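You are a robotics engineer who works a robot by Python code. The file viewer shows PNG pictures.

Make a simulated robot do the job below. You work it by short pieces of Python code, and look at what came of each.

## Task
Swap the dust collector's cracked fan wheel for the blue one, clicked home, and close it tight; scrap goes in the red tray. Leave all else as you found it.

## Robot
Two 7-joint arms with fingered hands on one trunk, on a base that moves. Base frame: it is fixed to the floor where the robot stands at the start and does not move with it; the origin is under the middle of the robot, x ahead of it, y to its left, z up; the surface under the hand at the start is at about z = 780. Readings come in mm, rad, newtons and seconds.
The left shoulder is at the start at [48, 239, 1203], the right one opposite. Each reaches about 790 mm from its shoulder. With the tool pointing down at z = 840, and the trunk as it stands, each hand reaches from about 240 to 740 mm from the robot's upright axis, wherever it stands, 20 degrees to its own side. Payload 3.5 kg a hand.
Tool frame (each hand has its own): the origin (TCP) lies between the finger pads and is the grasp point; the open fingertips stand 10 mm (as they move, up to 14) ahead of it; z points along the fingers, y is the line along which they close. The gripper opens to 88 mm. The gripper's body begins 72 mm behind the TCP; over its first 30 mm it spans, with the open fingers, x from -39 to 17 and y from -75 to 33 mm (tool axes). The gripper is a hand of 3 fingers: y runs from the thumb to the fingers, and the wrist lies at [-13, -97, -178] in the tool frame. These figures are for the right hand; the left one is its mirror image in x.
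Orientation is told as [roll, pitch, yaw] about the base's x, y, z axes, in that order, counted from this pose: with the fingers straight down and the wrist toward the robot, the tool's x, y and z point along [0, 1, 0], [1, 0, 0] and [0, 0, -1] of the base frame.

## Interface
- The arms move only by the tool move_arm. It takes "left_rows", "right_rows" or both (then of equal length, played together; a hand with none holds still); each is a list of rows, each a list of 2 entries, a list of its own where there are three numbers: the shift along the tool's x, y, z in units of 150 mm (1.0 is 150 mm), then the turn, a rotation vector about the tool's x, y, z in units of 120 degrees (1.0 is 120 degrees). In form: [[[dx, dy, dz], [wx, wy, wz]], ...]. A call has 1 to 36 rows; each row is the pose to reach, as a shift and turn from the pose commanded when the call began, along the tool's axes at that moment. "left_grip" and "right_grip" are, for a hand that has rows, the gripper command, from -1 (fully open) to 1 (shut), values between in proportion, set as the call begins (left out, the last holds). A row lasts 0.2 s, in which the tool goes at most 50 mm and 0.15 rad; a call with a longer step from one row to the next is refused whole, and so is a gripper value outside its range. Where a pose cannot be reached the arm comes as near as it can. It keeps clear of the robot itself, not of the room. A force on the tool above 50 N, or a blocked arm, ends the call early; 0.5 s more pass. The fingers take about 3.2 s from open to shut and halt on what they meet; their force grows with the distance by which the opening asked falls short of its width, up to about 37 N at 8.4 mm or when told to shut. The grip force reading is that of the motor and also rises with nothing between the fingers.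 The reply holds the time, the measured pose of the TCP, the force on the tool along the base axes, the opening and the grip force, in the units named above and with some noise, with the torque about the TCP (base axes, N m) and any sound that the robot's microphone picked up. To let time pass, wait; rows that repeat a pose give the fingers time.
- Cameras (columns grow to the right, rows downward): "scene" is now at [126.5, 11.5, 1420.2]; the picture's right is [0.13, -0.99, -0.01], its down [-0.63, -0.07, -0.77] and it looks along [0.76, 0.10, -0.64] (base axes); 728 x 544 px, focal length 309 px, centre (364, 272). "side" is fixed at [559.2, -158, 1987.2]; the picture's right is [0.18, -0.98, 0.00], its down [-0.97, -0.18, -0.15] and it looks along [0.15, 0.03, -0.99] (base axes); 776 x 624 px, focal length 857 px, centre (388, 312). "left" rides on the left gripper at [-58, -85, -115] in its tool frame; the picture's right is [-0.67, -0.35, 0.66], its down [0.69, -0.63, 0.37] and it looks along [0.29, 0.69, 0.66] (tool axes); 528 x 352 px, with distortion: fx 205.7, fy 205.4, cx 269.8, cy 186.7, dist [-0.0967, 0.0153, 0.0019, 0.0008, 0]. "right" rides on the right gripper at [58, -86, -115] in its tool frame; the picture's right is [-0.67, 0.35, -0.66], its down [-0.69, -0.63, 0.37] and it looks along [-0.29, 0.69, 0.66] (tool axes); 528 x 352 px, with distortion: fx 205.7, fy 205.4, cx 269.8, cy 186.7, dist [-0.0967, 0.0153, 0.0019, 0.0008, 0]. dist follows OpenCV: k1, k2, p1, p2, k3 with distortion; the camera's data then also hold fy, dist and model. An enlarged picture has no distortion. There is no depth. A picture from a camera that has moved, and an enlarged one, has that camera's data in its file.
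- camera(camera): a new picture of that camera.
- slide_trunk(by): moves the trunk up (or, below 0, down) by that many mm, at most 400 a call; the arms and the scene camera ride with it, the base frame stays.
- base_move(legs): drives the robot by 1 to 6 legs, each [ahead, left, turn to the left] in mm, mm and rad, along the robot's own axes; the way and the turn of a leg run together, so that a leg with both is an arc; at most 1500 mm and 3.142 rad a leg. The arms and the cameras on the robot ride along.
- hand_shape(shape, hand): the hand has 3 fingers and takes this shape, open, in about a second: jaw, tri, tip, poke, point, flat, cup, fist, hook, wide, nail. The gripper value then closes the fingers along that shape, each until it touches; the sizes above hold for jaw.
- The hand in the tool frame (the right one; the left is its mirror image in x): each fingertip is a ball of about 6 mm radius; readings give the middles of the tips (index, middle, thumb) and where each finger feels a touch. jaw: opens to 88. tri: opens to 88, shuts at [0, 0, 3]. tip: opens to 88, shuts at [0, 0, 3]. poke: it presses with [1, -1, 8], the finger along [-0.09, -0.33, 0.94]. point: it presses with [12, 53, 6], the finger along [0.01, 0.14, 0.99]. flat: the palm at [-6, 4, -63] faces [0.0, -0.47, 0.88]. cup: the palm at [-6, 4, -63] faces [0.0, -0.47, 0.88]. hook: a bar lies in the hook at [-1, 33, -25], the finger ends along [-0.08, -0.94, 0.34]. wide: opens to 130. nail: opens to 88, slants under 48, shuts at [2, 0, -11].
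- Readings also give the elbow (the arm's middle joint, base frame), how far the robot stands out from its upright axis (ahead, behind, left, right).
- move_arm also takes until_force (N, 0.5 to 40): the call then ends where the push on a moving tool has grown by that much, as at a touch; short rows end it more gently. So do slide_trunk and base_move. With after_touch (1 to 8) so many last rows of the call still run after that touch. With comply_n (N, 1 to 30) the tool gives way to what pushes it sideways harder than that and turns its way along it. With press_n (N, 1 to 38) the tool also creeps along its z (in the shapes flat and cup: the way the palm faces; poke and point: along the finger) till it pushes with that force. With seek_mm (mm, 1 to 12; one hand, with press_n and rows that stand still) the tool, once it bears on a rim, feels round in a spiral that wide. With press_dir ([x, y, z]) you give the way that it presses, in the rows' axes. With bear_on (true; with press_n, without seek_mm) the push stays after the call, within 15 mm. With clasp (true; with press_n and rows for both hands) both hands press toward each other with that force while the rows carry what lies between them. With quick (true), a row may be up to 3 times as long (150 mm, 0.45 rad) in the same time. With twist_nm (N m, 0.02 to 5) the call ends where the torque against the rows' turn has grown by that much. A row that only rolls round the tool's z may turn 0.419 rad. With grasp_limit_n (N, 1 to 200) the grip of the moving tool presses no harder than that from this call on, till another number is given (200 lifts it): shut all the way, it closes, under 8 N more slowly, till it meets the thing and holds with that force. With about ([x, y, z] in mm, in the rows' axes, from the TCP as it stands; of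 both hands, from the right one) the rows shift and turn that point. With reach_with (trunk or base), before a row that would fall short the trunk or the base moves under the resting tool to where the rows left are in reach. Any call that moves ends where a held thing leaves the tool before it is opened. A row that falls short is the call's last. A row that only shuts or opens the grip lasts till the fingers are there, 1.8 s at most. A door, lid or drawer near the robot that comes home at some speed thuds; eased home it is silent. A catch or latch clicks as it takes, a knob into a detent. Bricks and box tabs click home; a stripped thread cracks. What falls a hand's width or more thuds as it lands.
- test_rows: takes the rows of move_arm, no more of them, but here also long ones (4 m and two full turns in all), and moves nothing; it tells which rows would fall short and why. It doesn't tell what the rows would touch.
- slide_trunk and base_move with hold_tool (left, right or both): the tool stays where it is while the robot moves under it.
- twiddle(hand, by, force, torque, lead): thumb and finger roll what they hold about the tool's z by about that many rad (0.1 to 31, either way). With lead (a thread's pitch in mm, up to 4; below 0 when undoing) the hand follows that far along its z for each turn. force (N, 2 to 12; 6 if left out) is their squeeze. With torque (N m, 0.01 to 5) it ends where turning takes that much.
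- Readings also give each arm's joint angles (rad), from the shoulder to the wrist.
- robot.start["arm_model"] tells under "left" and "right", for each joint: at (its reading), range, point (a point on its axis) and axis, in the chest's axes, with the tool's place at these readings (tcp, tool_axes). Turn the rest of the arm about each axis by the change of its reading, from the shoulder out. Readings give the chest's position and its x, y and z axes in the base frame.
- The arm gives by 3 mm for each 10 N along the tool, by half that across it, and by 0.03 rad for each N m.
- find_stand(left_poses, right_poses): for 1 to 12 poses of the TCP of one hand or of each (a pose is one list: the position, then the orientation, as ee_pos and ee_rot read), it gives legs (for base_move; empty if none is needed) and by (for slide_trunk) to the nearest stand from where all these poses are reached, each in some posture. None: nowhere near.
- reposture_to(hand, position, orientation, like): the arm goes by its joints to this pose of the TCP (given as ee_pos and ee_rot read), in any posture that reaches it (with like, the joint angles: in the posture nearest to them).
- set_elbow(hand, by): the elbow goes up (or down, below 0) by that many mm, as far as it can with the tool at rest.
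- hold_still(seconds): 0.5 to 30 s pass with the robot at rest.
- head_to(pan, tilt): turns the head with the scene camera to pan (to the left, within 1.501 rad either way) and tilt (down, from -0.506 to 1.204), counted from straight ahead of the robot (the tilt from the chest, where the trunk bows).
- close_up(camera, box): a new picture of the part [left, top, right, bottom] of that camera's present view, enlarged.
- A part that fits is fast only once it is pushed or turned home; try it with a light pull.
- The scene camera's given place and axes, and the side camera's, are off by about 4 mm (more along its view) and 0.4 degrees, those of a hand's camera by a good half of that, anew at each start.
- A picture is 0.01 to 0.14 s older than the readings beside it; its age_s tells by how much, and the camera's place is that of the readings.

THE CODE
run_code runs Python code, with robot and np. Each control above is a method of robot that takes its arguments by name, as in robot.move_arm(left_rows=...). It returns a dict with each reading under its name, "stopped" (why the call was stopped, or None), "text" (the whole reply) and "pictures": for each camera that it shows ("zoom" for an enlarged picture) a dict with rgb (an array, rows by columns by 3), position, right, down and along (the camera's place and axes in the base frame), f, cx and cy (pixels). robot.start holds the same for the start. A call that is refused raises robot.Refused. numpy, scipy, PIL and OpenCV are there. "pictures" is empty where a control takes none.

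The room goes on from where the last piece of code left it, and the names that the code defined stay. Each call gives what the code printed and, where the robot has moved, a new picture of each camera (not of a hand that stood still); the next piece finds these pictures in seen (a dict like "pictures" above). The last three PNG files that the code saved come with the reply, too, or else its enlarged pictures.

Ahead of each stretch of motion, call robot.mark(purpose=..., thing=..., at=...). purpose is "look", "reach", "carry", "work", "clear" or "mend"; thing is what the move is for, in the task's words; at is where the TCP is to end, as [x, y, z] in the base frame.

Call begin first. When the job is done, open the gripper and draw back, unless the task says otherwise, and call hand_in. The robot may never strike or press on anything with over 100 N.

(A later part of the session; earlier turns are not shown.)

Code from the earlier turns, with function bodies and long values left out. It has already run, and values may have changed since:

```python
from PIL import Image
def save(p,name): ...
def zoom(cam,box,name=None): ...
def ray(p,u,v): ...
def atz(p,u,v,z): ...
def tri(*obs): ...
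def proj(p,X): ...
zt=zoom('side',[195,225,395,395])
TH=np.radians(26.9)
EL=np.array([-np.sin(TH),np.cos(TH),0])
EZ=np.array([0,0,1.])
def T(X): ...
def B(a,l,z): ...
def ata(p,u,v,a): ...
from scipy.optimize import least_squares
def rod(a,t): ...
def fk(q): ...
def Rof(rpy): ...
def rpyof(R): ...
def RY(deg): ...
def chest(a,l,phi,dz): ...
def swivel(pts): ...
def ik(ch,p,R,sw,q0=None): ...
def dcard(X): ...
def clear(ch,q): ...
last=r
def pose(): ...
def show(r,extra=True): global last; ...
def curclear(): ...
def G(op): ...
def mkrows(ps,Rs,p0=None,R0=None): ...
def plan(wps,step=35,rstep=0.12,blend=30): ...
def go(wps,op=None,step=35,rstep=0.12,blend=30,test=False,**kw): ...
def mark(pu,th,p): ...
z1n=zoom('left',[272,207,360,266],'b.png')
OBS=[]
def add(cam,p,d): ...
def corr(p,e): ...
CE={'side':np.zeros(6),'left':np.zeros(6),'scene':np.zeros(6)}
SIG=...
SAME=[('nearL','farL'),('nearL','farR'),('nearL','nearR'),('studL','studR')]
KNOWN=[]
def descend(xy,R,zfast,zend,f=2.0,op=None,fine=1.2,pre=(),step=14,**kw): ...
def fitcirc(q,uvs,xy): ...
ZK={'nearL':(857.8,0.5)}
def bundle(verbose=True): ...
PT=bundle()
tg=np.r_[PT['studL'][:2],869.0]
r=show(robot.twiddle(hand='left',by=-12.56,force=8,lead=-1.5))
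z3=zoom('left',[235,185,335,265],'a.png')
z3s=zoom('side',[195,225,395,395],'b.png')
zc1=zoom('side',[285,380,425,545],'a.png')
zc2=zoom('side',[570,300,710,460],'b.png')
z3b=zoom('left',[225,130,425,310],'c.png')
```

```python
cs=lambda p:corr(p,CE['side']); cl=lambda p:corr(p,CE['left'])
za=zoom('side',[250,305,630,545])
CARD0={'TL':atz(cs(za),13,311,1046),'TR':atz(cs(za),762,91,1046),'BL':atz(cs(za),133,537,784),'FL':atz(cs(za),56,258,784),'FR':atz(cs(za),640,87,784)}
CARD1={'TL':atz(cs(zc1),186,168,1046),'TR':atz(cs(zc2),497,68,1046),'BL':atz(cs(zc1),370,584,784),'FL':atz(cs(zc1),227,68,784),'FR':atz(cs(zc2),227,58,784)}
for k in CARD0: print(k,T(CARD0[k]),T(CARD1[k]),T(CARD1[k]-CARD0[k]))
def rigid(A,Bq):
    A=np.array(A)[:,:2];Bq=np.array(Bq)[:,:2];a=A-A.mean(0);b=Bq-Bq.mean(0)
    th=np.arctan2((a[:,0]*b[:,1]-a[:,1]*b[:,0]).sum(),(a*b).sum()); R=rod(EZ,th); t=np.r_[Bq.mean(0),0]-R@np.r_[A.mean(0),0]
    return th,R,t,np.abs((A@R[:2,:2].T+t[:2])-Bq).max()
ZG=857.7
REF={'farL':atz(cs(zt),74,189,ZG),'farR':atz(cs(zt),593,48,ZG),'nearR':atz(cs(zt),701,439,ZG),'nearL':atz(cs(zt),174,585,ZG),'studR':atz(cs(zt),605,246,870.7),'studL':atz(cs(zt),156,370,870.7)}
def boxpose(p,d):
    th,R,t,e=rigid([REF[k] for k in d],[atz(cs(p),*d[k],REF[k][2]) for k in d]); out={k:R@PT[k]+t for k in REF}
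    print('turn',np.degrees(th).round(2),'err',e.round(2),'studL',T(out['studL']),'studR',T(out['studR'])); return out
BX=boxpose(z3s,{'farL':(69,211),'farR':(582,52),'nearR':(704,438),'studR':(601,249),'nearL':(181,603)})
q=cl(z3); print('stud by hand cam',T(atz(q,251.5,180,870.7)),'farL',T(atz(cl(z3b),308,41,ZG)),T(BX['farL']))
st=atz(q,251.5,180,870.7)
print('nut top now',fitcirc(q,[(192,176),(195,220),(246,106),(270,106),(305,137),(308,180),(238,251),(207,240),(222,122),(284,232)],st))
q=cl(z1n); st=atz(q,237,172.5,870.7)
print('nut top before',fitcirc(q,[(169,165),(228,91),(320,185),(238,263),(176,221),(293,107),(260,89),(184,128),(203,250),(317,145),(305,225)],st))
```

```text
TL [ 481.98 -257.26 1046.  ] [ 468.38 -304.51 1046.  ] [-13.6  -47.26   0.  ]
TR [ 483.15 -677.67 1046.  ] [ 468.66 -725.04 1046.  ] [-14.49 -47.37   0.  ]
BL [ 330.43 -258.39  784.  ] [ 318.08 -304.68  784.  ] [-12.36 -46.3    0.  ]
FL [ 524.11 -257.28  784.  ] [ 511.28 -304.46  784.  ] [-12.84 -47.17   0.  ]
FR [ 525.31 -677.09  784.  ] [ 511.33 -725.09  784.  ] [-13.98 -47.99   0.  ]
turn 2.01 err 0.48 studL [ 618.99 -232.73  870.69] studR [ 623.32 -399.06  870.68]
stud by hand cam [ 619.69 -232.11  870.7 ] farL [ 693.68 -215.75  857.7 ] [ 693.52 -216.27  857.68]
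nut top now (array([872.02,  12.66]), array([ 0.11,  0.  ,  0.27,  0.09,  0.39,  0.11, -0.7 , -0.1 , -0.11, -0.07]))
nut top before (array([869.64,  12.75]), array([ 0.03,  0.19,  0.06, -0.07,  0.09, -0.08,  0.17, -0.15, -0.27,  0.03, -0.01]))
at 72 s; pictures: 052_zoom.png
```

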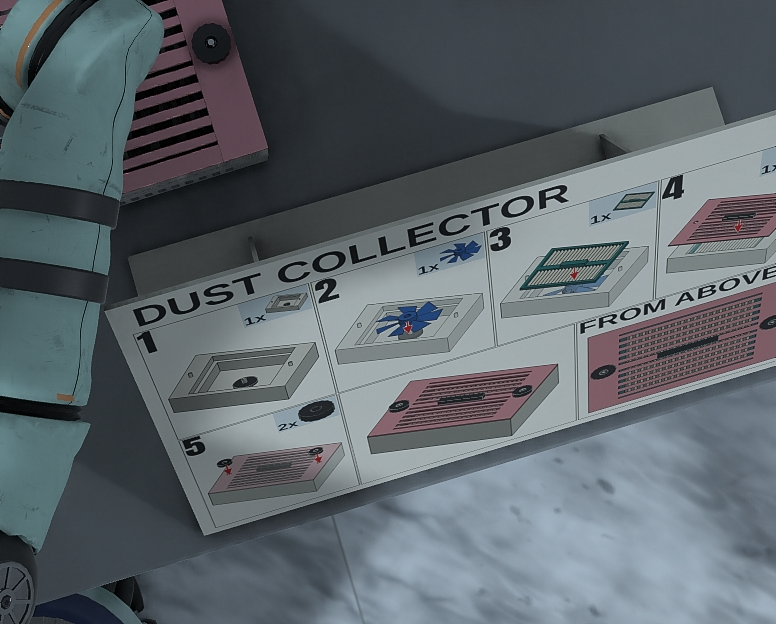

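```python
C0=np.array([318,-304.5,785.])
SL=(BX['studL']+atz(cl(z3),251.5,180,870.7))/2; sl=T(SL)
tg=B(sl[0],sl[1]+8.5+26.5,885)
mark('reach',"dust collector's left thumb nut",tg)
r=go([(B(619,-226,892),RY(70)),(B(622,-200,897),RY(-10)),(tg+[0,0,8],RY(-75)),(tg,RY(-90))],op=40,rstep=0.135,blend=25)
print(curclear(),r['left_fingertips'],r['left_joint angles'])
z4=zoom('left',[225,150,335,235],'a.png'); z4s=zoom('side',[195,225,395,395],'b.png')
```

```text
t 77.8 TCP(a,l,z) [ 622.13 -198.22  884.6 ] rpy deg [ -0.06  -0.17 -90.1 ] F [-0.22  0.   -0.4 ] M [ 0.   -0.04 -0.02] gap 38.7 gf 0.1 elbow [ 512.  156. 1098.] stopped None
    | left joints allow a turn about the tool's z of: [4.014, -3.665]
[380. 218. 174. 192.] [[0.2, 25.8, 2.7], [8.6, -3.3, -40.3], [0.4, -26.1, 3.1]] [-0.513, 0.733, 0.475, 1.745, 1.452, -1.086, -0.18]
at 78 s; pictures: scene, left, side, a.png, b.png
```

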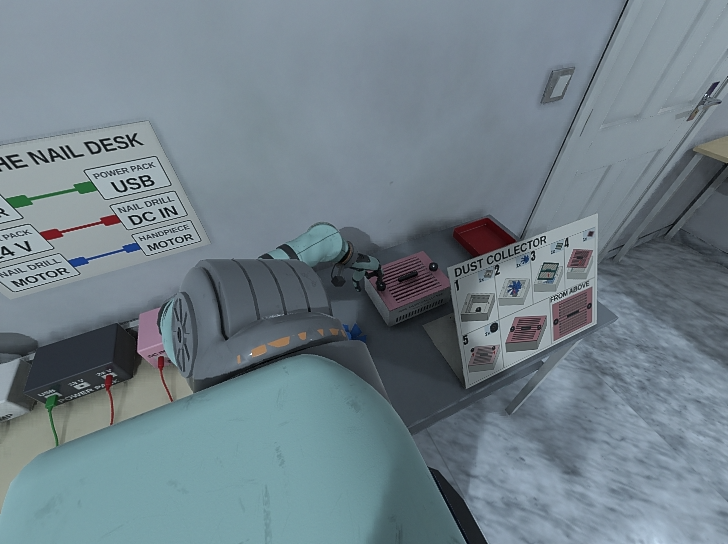

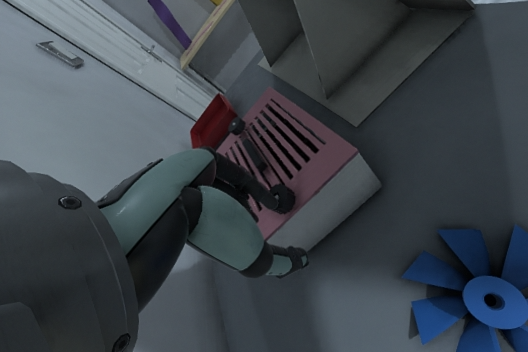

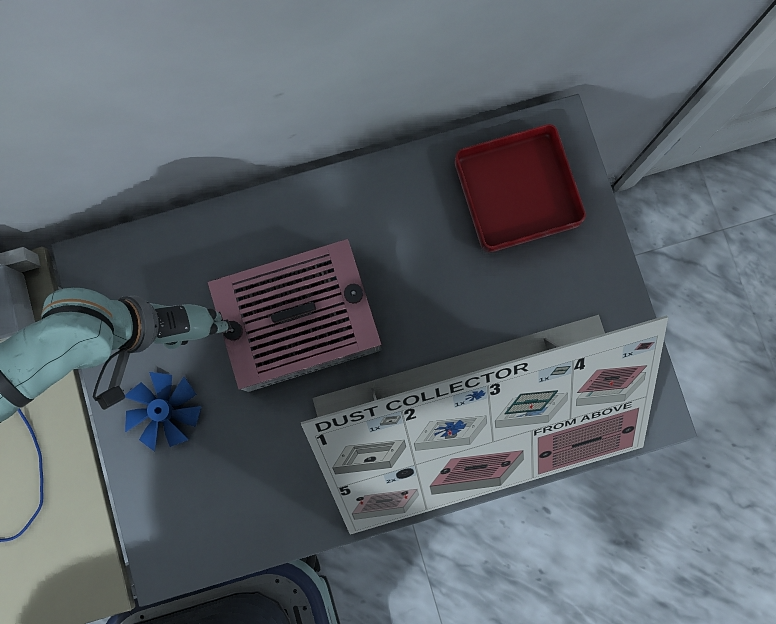

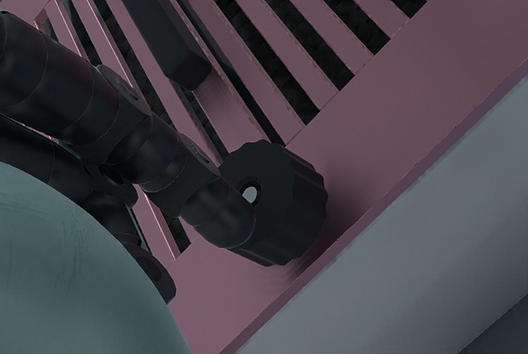

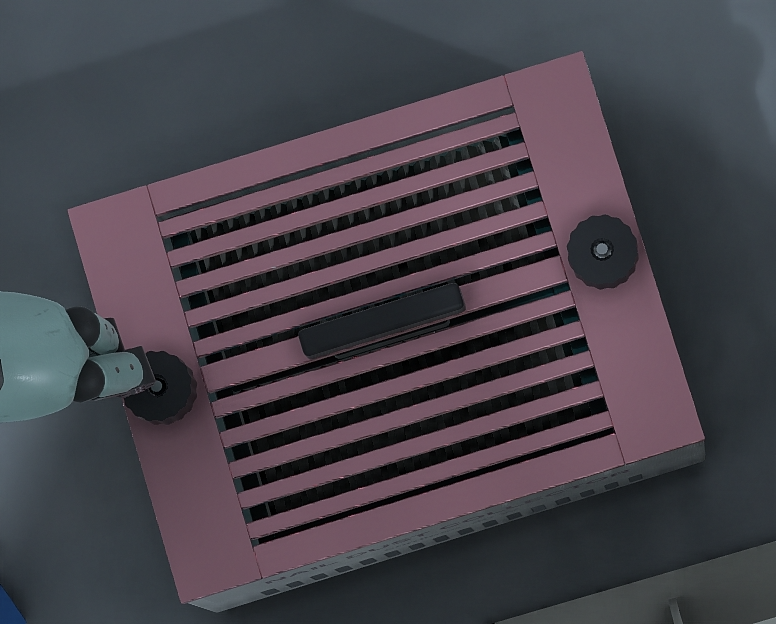

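```python
st=atz(cl(z4),249.5,195,870.7); print('stud by hand cam',T(st))
def crank(c,turns,rad=8.5,n=10,press=3.5,wait=3,finger=0,pitch=1.2):
    p,R=pose(); off=R@np.array(last['left_fingertips'][finger]); f=p+off; a0=np.arctan2(f[1]-c[1],f[0]-c[0]); r0=np.hypot(f[1]-c[1],f[0]-c[0])
    print('start radius',round(r0,1))
    N=int(round(abs(turns)*n)); ps=[]
    for k in [0]*wait+list(range(1,N+1)):
        a=a0+np.sign(turns)*2*np.pi*k/n
        ps.append(np.array([c[0]+rad*np.cos(a)-off[0],c[1]+rad*np.sin(a)-off[1],p[2]+np.sign(turns)*pitch*k/n]))
    return show(robot.move_arm(left_rows=mkrows(ps,[R]*len(ps)),press_n=press))
SL=(SL+st)/2
mark('work',"dust collector's left thumb nut",pose()[0])
r=crank(SL,2,wait=4)
z5=zoom('left',[225,150,335,235],'a.png'); z5s=zoom('side',[195,225,395,395],'b.png')
```

```text
stud by hand cam [ 620.46 -234.65  870.7 ]
start radius 9.8
t 83.1 TCP(a,l,z) [ 621.52 -196.56  877.8 ] rpy deg [ -0.11  -0.06 -90.1 ] F [-0.83  4.12  2.1 ] M [-0.05 -0.01 -0.02] gap 32.4 gf 0.1 elbow [ 512.  160. 1094.] stopped None
    | left_touch: [[-3.9, 20.8, 7.2], -, -]
    | left joints allow a turn about the tool's z of: [4.014, -3.665]
at 84 s; pictures: scene, left, side, a.png, b.png
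```

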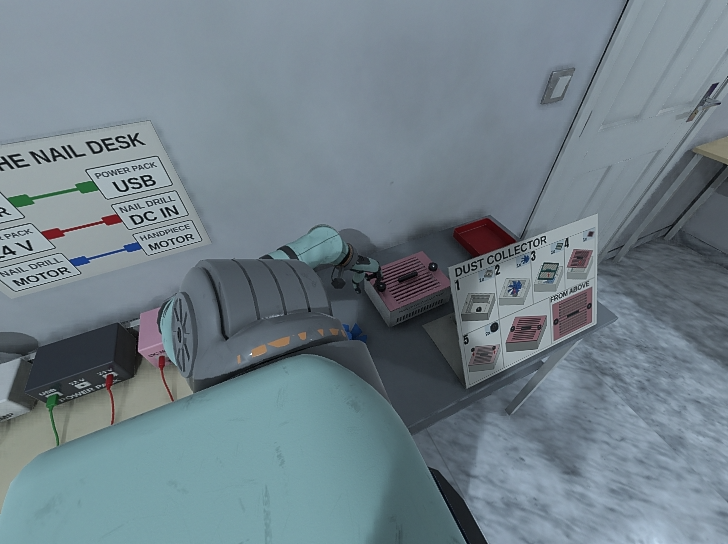

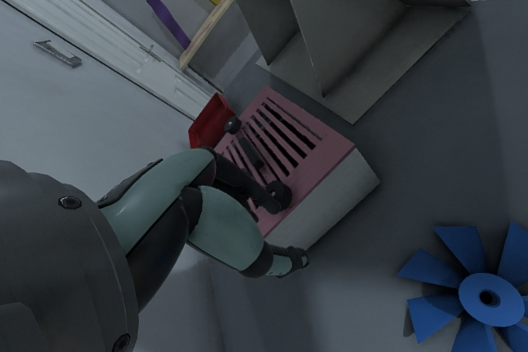

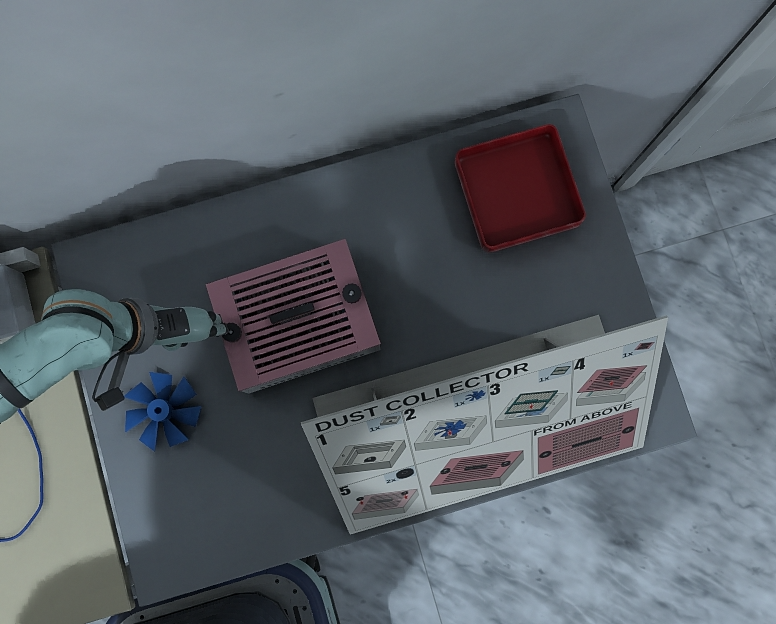

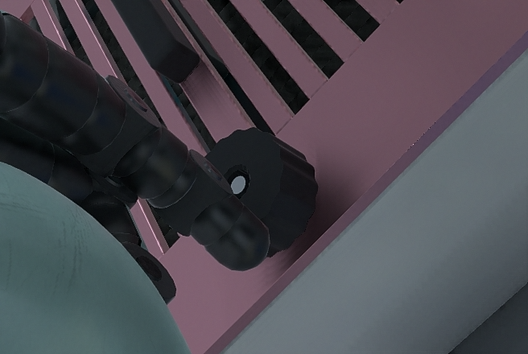

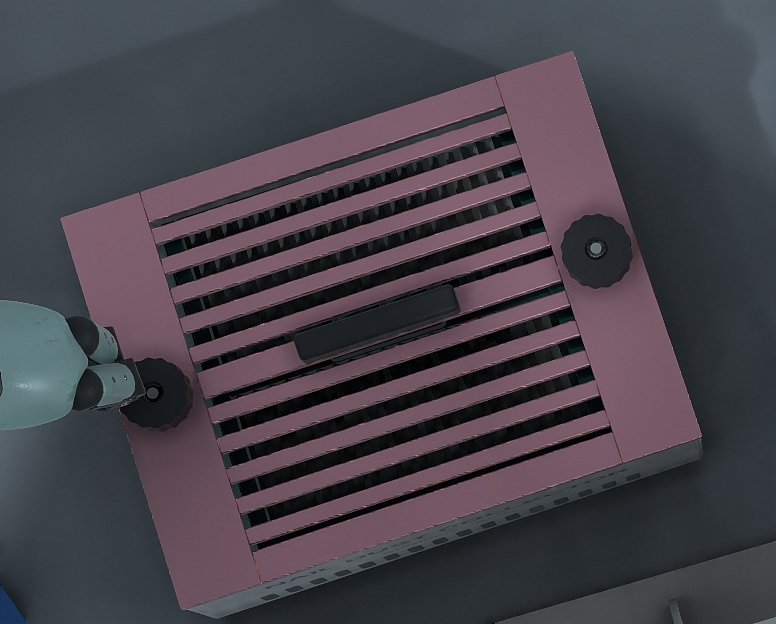

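```python
BX=boxpose(z5s,{'farL':(61,219),'farR':(572,51),'nearR':(701,435),'studR':(595.5,248),'nearL':(181,610),'studL':(152,393.5)})
def bright(p,name,g=0.55):
    im=(255*(p['rgb']/255.)**g).astype(np.uint8); Image.fromarray(im).save(name)
z6=zoom('left',[248,174,308,214]); bright(z6,'a.png')
print(last['left_fingertips'])
print('stud by hand cam',T(atz(cl(z5),238,184.5,870.7)))
```

```text
turn 3.01 err 0.5 studL [ 617.19 -230.76  870.69] studR [ 624.42 -396.99  870.68]
[[-0.4, 17.2, 2.7], [8.6, -3.3, -40.3], [-0.2, -26.6, 3.2]]
stud by hand cam [ 617.56 -230.97  870.7 ]
at 84 s; pictures: a.png
```

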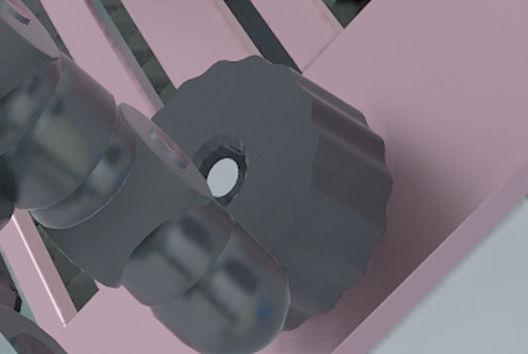

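```python
q=cl(z6); st=atz(q,222,177.5,870.7); print(T(st),fitcirc(q,[(218,62),(255,55),(285,67),(306,95),(317,136),(314,185),(297,235),(180,86)],st))
print(robot.test_rows(left_rows=[[[0,0,0],[0,0,1.0]]])['text'])
```

```text
[ 617.85 -229.87  870.7 ] (array([871.45,  12.85]), array([ 0.09,  0.06, -0.23, -0.52, -0.41,  0.06,  0.77,  0.18]))
every row is in reach
left fingertips at the last pose, as now bent (base frame): [[624.0, 105.0, 875.0], [647.0, 96.0, 918.0], [671.0, 102.0, 875.0]]
at 84 s; pictures: scene, side
```

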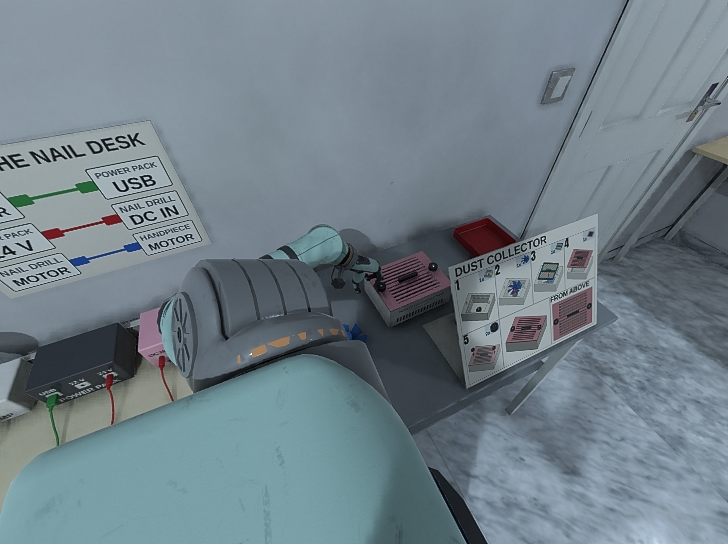

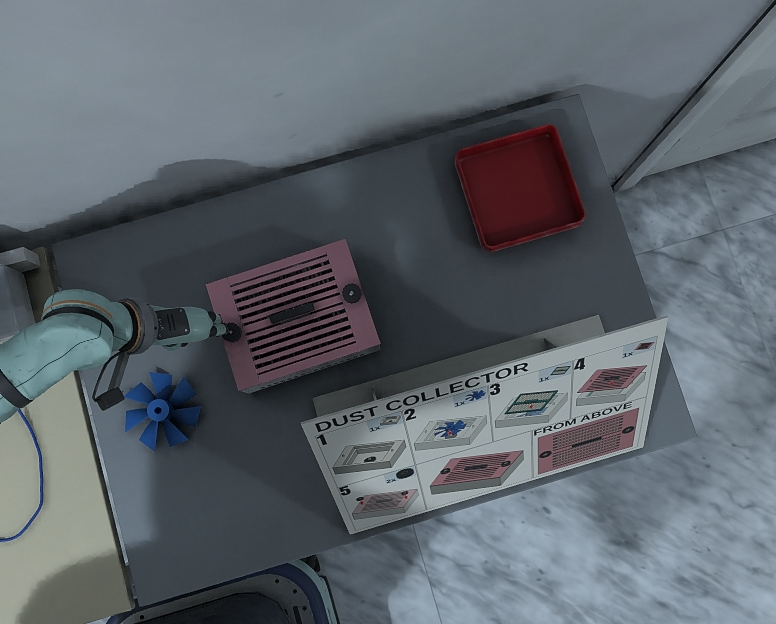

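```python
from scipy.ndimage import map_coordinates, gaussian_filter
def pinkness(p):
    a=p['rgb'].astype(float); return gaussian_filter((a[...,0]-a[...,1])/(a[...,0]+a[...,1]+6),0.8)
def trackquad(quad,img,p,rng=7,thr=0.06):
    q=cs(p); pts_=[];nrm=[];off=[]; c=np.mean(quad,0)
    for i in range(4):
        a,b=quad[i],quad[(i+1)%4]; n=np.cross(b-a,EZ); n/=np.linalg.norm(n); n*=np.sign(n@(a-c))
        for k in np.linspace(.04,.96,30):
            X=a+(b-a)*k; u0=proj(q,X-n*rng);u1=proj(q,X+n*rng); s=np.linspace(0,1,113); uv=u0+np.outer(s,u1-u0)
            v=map_coordinates(img,[uv[:,1],uv[:,0]],order=1,mode='nearest'); hi=np.median(v[:10]);lo=np.median(v[-10:])
            if hi<thr or lo>0.03: continue
            j=np.where(v>(hi+lo)/2)[0].max(); pts_.append(X);nrm.append(n);off.append((s[j]*2-1)*rng)
    P=np.array(pts_)-c;N=np.array(nrm);off=np.array(off); A=np.c_[N[:,:2],np.cross(P,N)[:,2]/100]
    x=least_squares(lambda x:A@x-off,np.zeros(3),loss='soft_l1',f_scale=.3).x
    x=least_squares(lambda x:A@x-off,x,loss='cauchy',f_scale=.3).x
    R=rod(EZ,x[2]/100); return (lambda X:c+R@(X-c)+np.r_[x[:2],0]),int((np.abs(A@x-off)<.7).sum())
KQ=['farL','farR','nearR','nearL']
f,n=trackquad([REF[k] for k in KQ],pinkness(zt),zt); BIAS=np.mean([PT[k]-f(REF[k]) for k in REF],0); print('bias',T(BIAS),n)
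CUR={k:f(v) for k,v in REF.items()}
th,R_,t_,e=rigid([CUR[k] for k in REF],[BX[k]-BIAS for k in REF]); CUR={k:R_@v+t_ for k,v in CUR.items()}
def track(name=None):
    global CUR,BX
    p=zoom('side',[185,220,405,400],name); img=pinkness(p)
    for it in range(2):
        f,n=trackquad([CUR[k] for k in KQ],img,p); CUR={k:f(v) for k,v in CUR.items()}
    BX={k:v+BIAS for k,v in CUR.items()}; d=T(BX['studL']-BX['studR'])
    print('  box: studL',T(BX['studL'])[:2],'studR',T(BX['studR'])[:2],'yaw',np.degrees(np.arctan2(-d[0],d[1])).round(2),'n',n); return p
track()
s=BX['studL']; p,R=pose()
tg=np.r_[s[:2],873]
mark('reach',"dust collector's left thumb nut",tg)
r=go([(p+[0,0,14],RY(-97)),(np.r_[s[:2],893],RY(-170)),(np.r_[s[:2],886],RY(-190)),(tg,RY(-200))],op=42,rstep=0.135,blend=20)
track(); print(curclear(),r['left_fingertips'],r['left_joint angles'])
z7=zoom('left',[235,185,335,265],'a.png')
```

```text
bias [-0.25  0.05 -0.02] 91
  box: studL [ 617.01 -230.98] studR [ 624.62 -397.26] yaw 2.62 n 72
t 87.5 TCP(a,l,z) [ 616.38 -233.21  873.1 ] rpy deg [ -0.06  -0.06 159.89] F [ 0.4  -0.76  0.5 ] M [ 0.   -0.04 -0.02] gap 43.5 gf 0.1 elbow [ 554.  -42. 1130.] stopped None
    | left joints allow a turn about the tool's z of: [2.094, -5.411]
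  box: studL [ 616.46 -231.11] studR [ 623.64 -397.41] yaw 2.47 n 56
[233. 168. 143. 242.] [[0.4, 26.3, 3.5], [8.6, -3.3, -40.3], [-0.3, -27.7, 2.9]] [0.216, 1.0, -0.054, 0.913, 2.325, -2.316, -1.532]
at 87 s; pictures: scene, left, side, a.png
```

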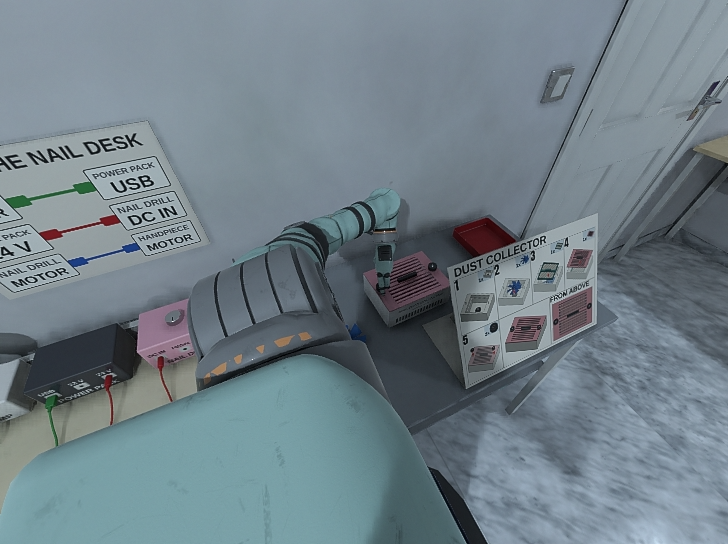

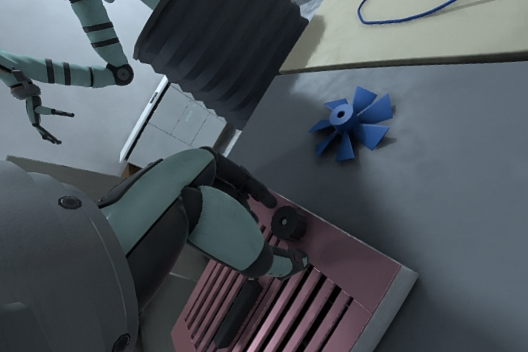

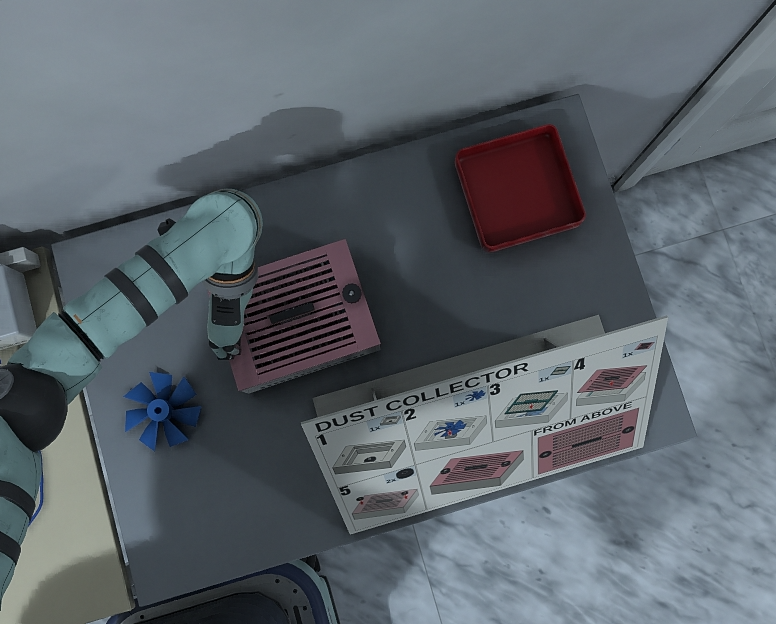

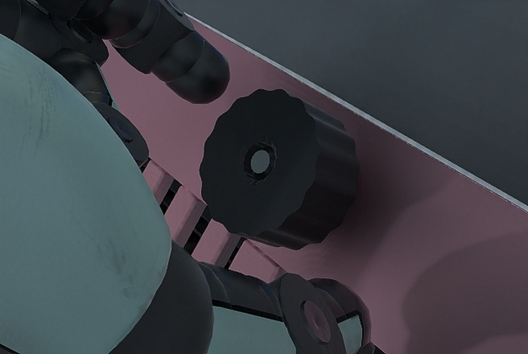

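```python
st=atz(cl(z7),260,161,870.7); print('stud by hand cam',T(st))
p,R=pose(); print('cam in tool',R.T@(z7['position']-p),'stud in tool',R.T@(st-p))
def yawnow():
    y=np.degrees(rpyof(rod(EZ,-TH)@pose()[1])[2]); return y-360 if y>100 else y
def rollrows(shift,ddeg,rate,dz=0.,lead_in=1):
    # shift: tool-frame shift made first; ddeg: yaw change (anticlockwise from above); dz: rise over the turn
    sh=np.array(shift,float); rows=[[(sh/150).tolist(),[0,0,0]] for i in range(lead_in)]
    n=int(np.ceil(abs(ddeg)/rate+1)); w=np.ones(n); w[0]=w[-1]=.5; u=np.cumsum(w)/w.sum()
    for k in u: rows.append([((sh+[0,0,-dz*k])/150).tolist(),[0,0,float(-ddeg*k/120)]])
    return rows
SL=(st+BX['studL'])/2
tg=np.r_[SL[:2],871.0]
mark('work',"dust collector's left thumb nut",tg)
sh=R.T@(tg-p); print(sh)
r=show(robot.move_arm(left_rows=[[(sh/150).tolist(),[0,0,0]]]*4,left_grip=G(18),grasp_limit_n=8)); print(r['left_fingertips'])
r=show(robot.move_arm(left_rows=rollrows([0,0,0],190,12,dz=0.6,lead_in=0),twist_nm=0.3)); print(r['left_fingertips'],curclear())
track('b.png'); z7=zoom('left',[235,185,335,265],'a.png')
```

```text
stud by hand cam [ 617.93 -231.33  870.7 ]
cam in tool [ -57.54  -87.6  -113.13] stud in tool [-2.29 -0.81  2.4 ]
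[-2.14 -0.08  2.1 ]
t 88.7 TCP(a,l,z) [ 617.95 -232.77  871.  ] rpy deg [  0.06  -0.06 160.01] F [-3.39  0.82 -0.1 ] M [0.   0.03 0.03] gap 20.4 gf 8.2 elbow [ 556.  -44. 1126.] stopped None
    | left_touch: [[-1.3, 12.9, 4.3], -, [-0.9, -11.3, 2.4]]
    | left joints allow a turn about the tool's z of: [2.094, -5.411]
[[0.5, 16.5, 3.9], [6.8, -2.7, -43.4], [-0.4, -15.9, 1.6]]
t 92.6 TCP(a,l,z) [ 616.58 -229.72  871.4 ] rpy deg [ 0.17 -0.06 -9.83] F [-0.34  3.09 -0.1 ] M [ 0.01 -0.   -0.06] gap 19.7 gf 8.0 elbow [387.  44. 993.] stopped None
    | left_touch: [[-1.2, 12.0, 3.7], -, [1.4, -13.4, 2.2]]
    | left joints allow a turn about the tool's z of: [5.411, -2.094]
[[-1.3, 14.7, 4.7], [7.4, -2.5, -49.0], [1.4, -17.1, 2.6]] [298.  70.  68.  53.]
  box: studL [ 617.24 -231.1 ] studR [ 624.61 -397.4 ] yaw 2.54 n 58
at 93 s; pictures: scene, left, side, b.png, a.png
```

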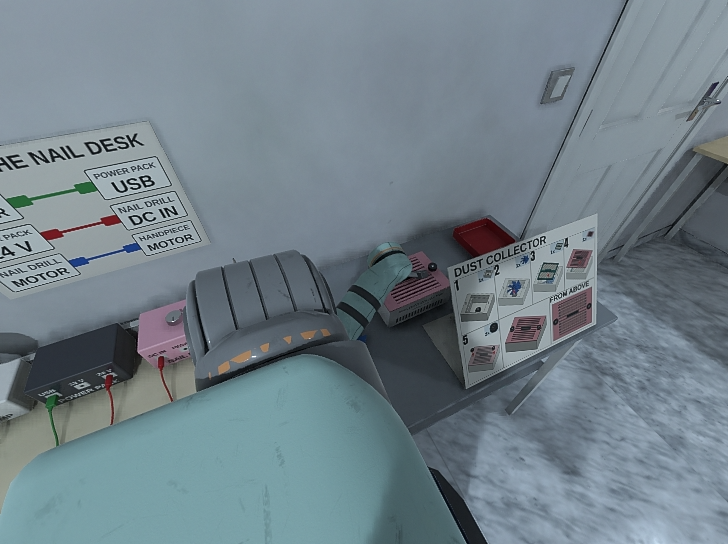

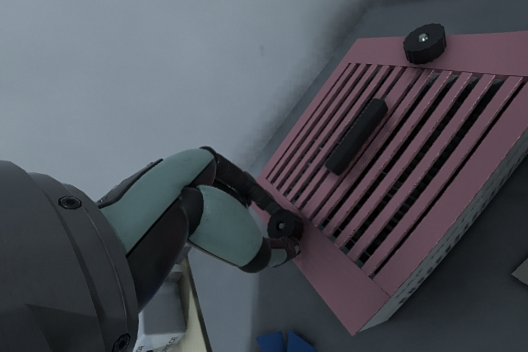

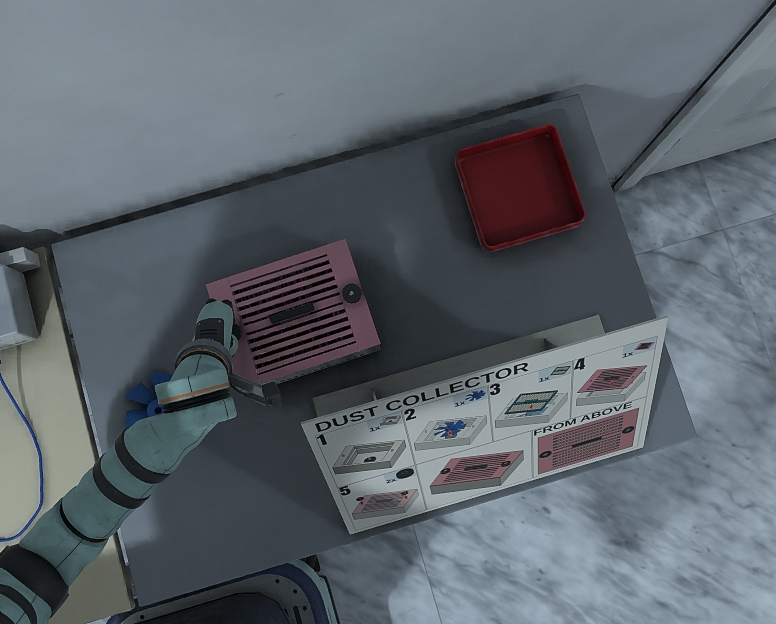

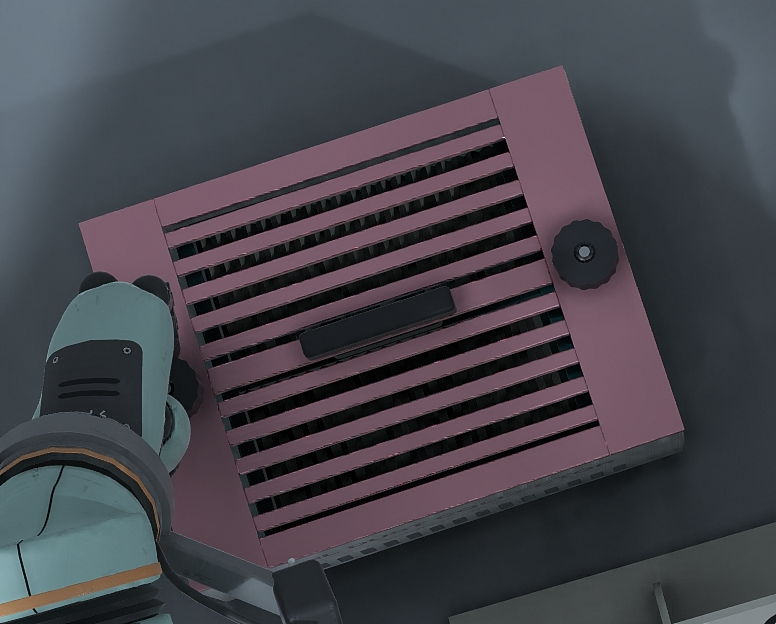

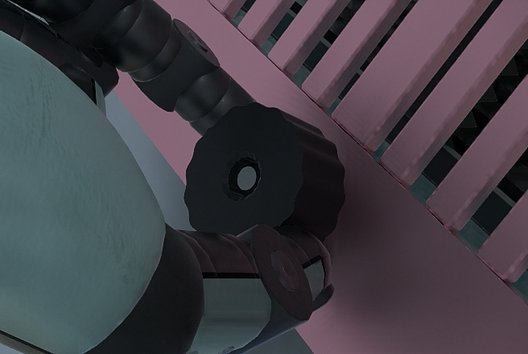

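```python
def brief(r,tag):
    global last; last=r; ft=np.array(r['left_fingertips']); snd=[ln for ln in r['text'].split('\n') if not ln.startswith(('time','left','right','trunk travel','robot x','stands out','chest','head pan'))]
    print(tag,'t',r['time'],T(r['left_ee_pos']).round(1),'yaw',round(yawnow()),'F',T(r['left_contact_force']).round(1),'Mz',r['left_wrist_torque'][2],'gap',r['left_finger_gap'],'twist',round(ft[2,0]-ft[0,0],1),'mid',((ft[0]+ft[2])/2).round(1),'clr',curclear().min(),r['stopped'] or '',snd or '')
    return r
def back(y0,op=40,dz=0.):
    return brief(robot.move_arm(left_rows=rollrows([0,0,0],y0-yawnow(),23,dz=dz,lead_in=1),left_grip=G(op)),'back')
def stroke(dy,pitch=1.25,shift=(0,0,0),rate=14,f=8,tw=0.3):
    return brief(robot.move_arm(left_rows=rollrows(shift,dy,rate,dz=pitch*dy/360,lead_in=1 if not np.any(shift) else 4),left_grip=G(18),grasp_limit_n=f,twist_nm=tw),'turn')
for i in range(4):
    r=back(-200)
    if r['stopped']: break
    r=stroke(190); track()
    ft=np.array(r['left_fingertips'])
    if r['stopped'] or curclear().min()<15 or np.linalg.norm((BX['studL']-SL)[:2])>2.5 or ft[2,0]-ft[0,0]<1: break
z7=zoom('left',[250,200,325,250]); bright(z7,'a.png')
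```

```text
back t 96.2 [ 618.  -230.7  871. ] yaw -200 F [-0.5 -0.4  0.6] Mz 0.0 gap 39.0 twist 0.3 mid [ 0.4 -0.3  2.8] clr 146.0  
turn t 100.5 [ 617.5 -231.1  873.7] yaw -10 F [ 0.2  3.  -0.2] Mz 0.02 gap 21.0 twist 0.5 mid [-0.2 -1.2  1.8] clr 54.0  
  box: studL [ 617.24 -231.11] studR [ 624.6  -397.41] yaw 2.53 n 59
at 100 s; pictures: scene, side, a.png
```

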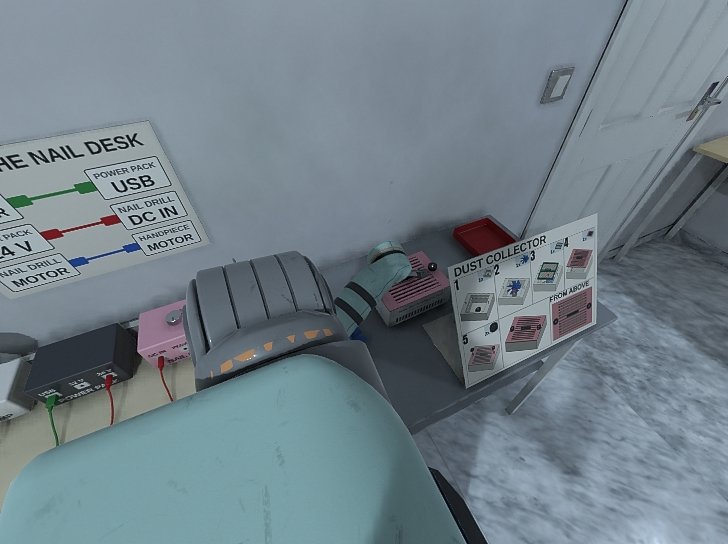

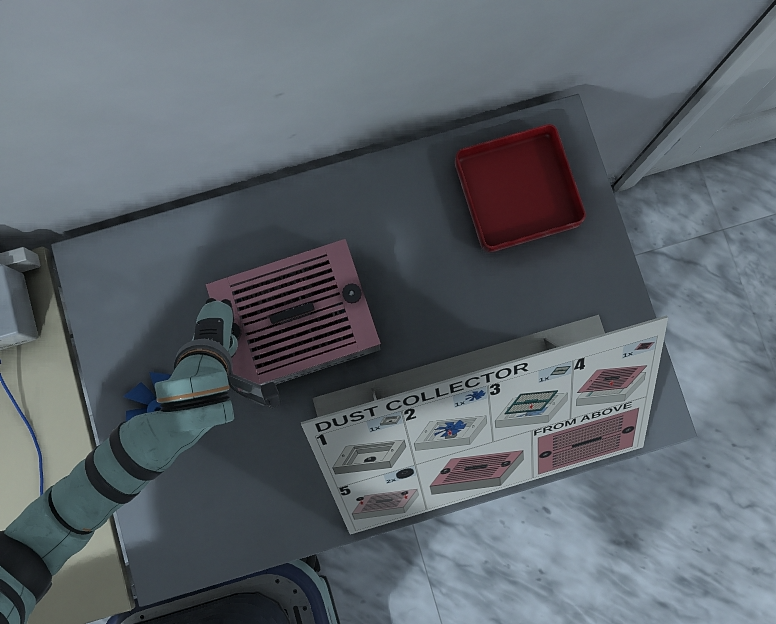

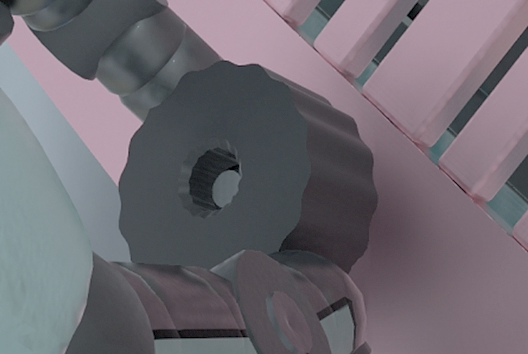

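```python
p,R=pose()
mark('carry',"dust collector's left thumb nut",p+[0,0,22])
r=show(robot.move_arm(left_rows=mkrows([p+[0,0,z]-EL*0.6 for z in (1.5,3.5,6,9,13,18,22)],[R]*7),until_force=4)); print(r['left_fingertips'])
track(); z8=zoom('left',[235,185,355,275]); bright(z8,'a.png')
```

```text
t 102.3 TCP(a,l,z) [ 618.66 -233.13  894.8 ] rpy deg [ 0.06  0.06 -9.94] F [-0.36 -0.04  0.5 ] M [ 0.03  0.01 -0.03] gap 21.1 gf 3.6 elbow [402.  45. 997.] stopped None
    | left_touch: [[-0.9, 12.4, 4.3], -, [0.1, -12.2, 1.4]]
    | left joints allow a turn about the tool's z of: [5.411, -2.094]
[[0.1, 15.8, 3.5], [6.7, -3.0, -45.5], [-0.6, -17.3, 1.8]]
  box: studL [ 617.31 -231.09] studR [ 624.57 -397.39] yaw 2.5 n 56
at 102 s; pictures: scene, left, side, a.png
```

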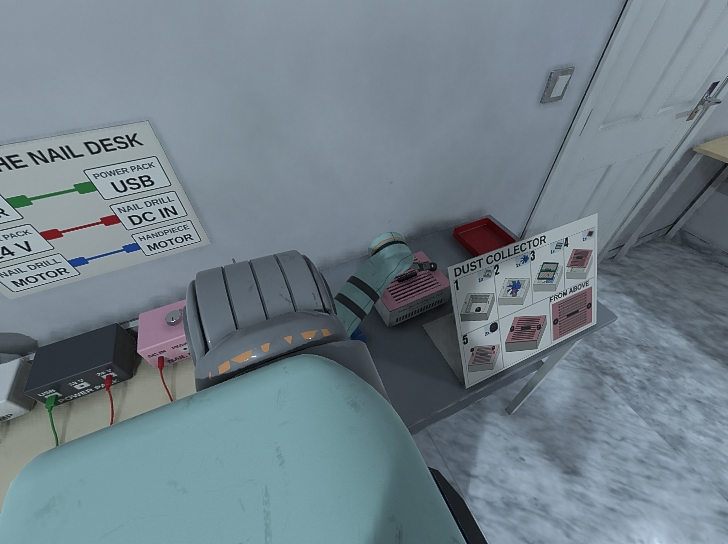

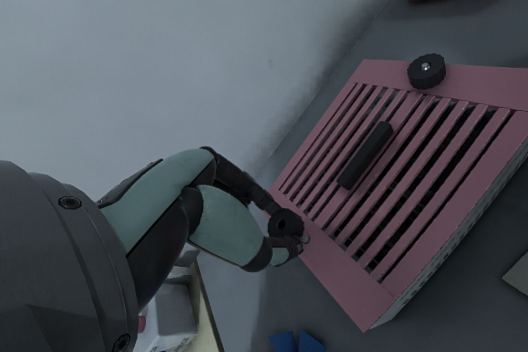

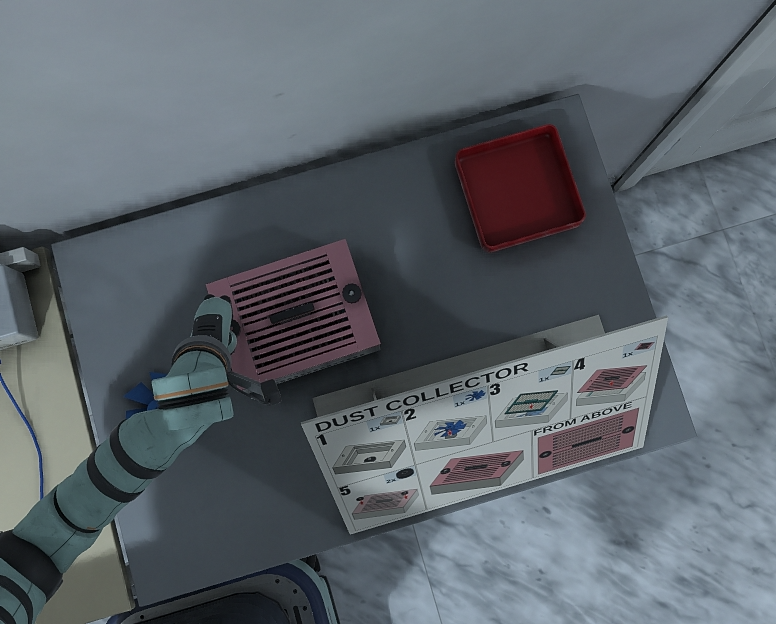

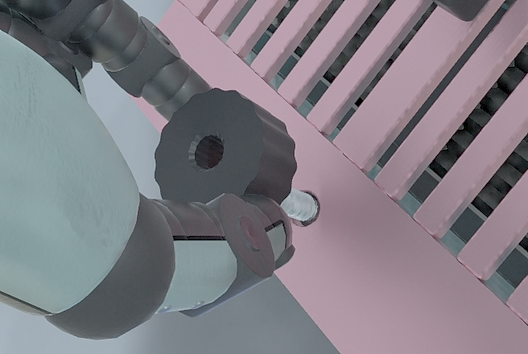

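```python
N1=B(645,-85,793)
mark('carry',"dust collector's left thumb nut",N1)
r=go([(B(632,-160,897),RY(-40)),(B(645,-85,860),RY(-72)),(B(645,-85,800),RY(-90))],rstep=0.135,blend=35)
r=descend(N1,RY(-90),796,787,f=2.5,fine=1.0)
N1=pose()[0]
def chest_now(fwd=0,dz=0): return np.array(last['chest position'])-EL*fwd+EZ*dz,np.array(last['chest axes']).T
poses={'nutR-190':(624.6,-397.4,870,-190),'nutR-170':(624.6,-397.4,870,-170),'nutR-60':(624.6,-397.4,870,-60),'nutR-40':(624.6,-397.4,870,-40),'grille':(621,-314,868,-177.5),'filter':(621,-314,850,-177.5),'wheel':(621,-314,815,-90),'near':(405,-150,795,-180),'far':(750,-110,795,-90)}
qn=np.array(last['left_joint angles'])
for fwd,dz in [(90,0),(130,0),(90,-60)]:
    ch=chest_now(fwd,dz); print(fwd,dz)
    for n,(a,l,z,y) in poses.items():
        out=[]
        for sw in (0.1,0.6,1.1):
            q,e,es=ik(ch,B(a,l,z),RY(y),sw,qn); out.append((round(e,1),round(q[3],2),clear(ch,q).min()))
        print('  ',n,np.array(out).tolist())
```

```text
t 105.1 TCP(a,l,z) [644.84 -85.39 798.6 ] rpy deg [ -0.11  -0.11 -89.75] F [-0.67 -0.22  0.3 ] M [-0.04 -0.02  0.03] gap 21.5 gf 4.2 elbow [ 503.  203. 1123.] stopped None
    | left_touch: [[-0.5, 11.4, 3.8], -, [0.7, -12.9, 1.5]]
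    | left joints allow a turn about the tool's z of: [3.84, -0.175]
t 107.8 TCP(a,l,z) [645.62 -81.41 790.4 ] rpy deg [  0.17   0.23 -90.15] F [-0.32 -0.62  0.7 ] M [ 0.05  0.05 -0.02] gap 21.0 gf 4.9 elbow [ 505.  200. 1121.] stopped stopped in row 10 (left hand): the force on the tool changed by as much as was asked; the commanded pose now lies on the row's line, as far along as the tool got
    | left_touch: [[-0.7, 12.1, 3.9], -, [0.3, -12.2, 2.1]]
    | left joints allow a turn about the tool's z of: [3.84, -0.175]
    | stopped in row 10 (left hand): the force on the tool changed by as much as was asked; the commanded pose now lies on the row's line, as far along as the tool got
90 0
   nutR-190 [[4.7, 0.2, 83.0], [4.7, 0.2, 83.0], [4.7, 0.2, 83.0]]
   nutR-170 [[0.0, 0.55, 64.0], [0.0, 0.55, 85.0], [0.0, 0.55, 104.0]]
   nutR-60 [[0.0, 1.64, 37.0], [0.0, 1.63, 55.0], [0.0, 1.62, 55.0]]
   nutR-40 [[0.0, 1.67, 11.0], [0.0, 1.66, 30.0], [0.0, 1.66, 40.0]]
   grille [[1.7, 0.99, 95.0], [0.0, 0.99, 121.0], [0.0, 0.99, 147.0]]
   filter [[0.0, 0.93, 81.0], [0.0, 0.92, 117.0], [0.0, 0.92, 143.0]]
   wheel [[0.0, 1.52, 121.0], [0.0, 1.51, 129.0], [0.0, 1.5, 129.0]]
   near [[1.0, 1.92, 100.0], [0.0, 1.91, 101.0], [0.0, 1.9, 101.0]]
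   far [[0.0, 0.91, 223.0], [0.0, 0.91, 265.0], [0.0, 0.9, 292.0]]
130 0
   nutR-190 [[0.0, 0.66, 32.0], [0.0, 0.66, 63.0], [0.0, 0.65, 93.0]]
   nutR-170 [[0.0, 0.84, 39.0], [0.0, 0.83, 80.0], [0.0, 0.83, 113.0]]
   nutR-60 [[0.0, 1.74, 32.0], [0.0, 1.73, 55.0], [0.0, 1.72, 55.0]]
   nutR-40 [[0.0, 1.78, 6.0], [0.0, 1.77, 28.0], [0.0, 1.76, 40.0]]
   grille [[2.6, 1.14, 100.0], [0.0, 1.14, 115.0], [0.0, 1.13, 147.0]]
   filter [[2.1, 1.07, 87.0], [0.0, 1.07, 112.0], [0.0, 1.06, 142.0]]
   wheel [[0.0, 1.58, 111.0], [0.0, 1.57, 129.0], [0.0, 1.56, 129.0]]
   near [[1.9, 1.96, 100.0], [0.0, 1.95, 101.0], [0.0, 1.94, 101.0]]
   far [[0.0, 0.87, 197.0], [0.0, 0.87, 237.0], [0.0, 0.86, 264.0]]
90 -60
   nutR-190 [[4.1, 0.55, 37.0], [0.0, 0.63, 62.0], [0.0, 0.63, 89.0]]
   nutR-170 [[0.0, 0.85, 50.0], [0.0, 0.84, 88.0], [0.0, 0.84, 116.0]]
   nutR-60 [[0.0, 1.78, 42.0], [0.0, 1.77, 55.0], [0.0, 1.76, 55.0]]
   nutR-40 [[0.0, 1.81, 16.0], [0.0, 1.8, 33.0], [0.0, 1.8, 40.0]]
   grille [[3.2, 1.18, 128.0], [0.0, 1.18, 130.0], [0.0, 1.17, 147.0]]
   filter [[2.9, 1.13, 122.0], [0.0, 1.13, 128.0], [0.0, 1.12, 153.0]]
   wheel [[0.0, 1.7, 127.0], [0.0, 1.69, 129.0], [0.0, 1.68, 129.0]]
   near [[2.2, 2.12, 100.0], [0.0, 2.11, 101.0], [0.0, 2.1, 101.0]]
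   far [[0.0, 1.17, 222.0], [0.0, 1.17, 265.0], [0.0, 1.16, 288.0]]
at 108 s; pictures: scene, left, side
```

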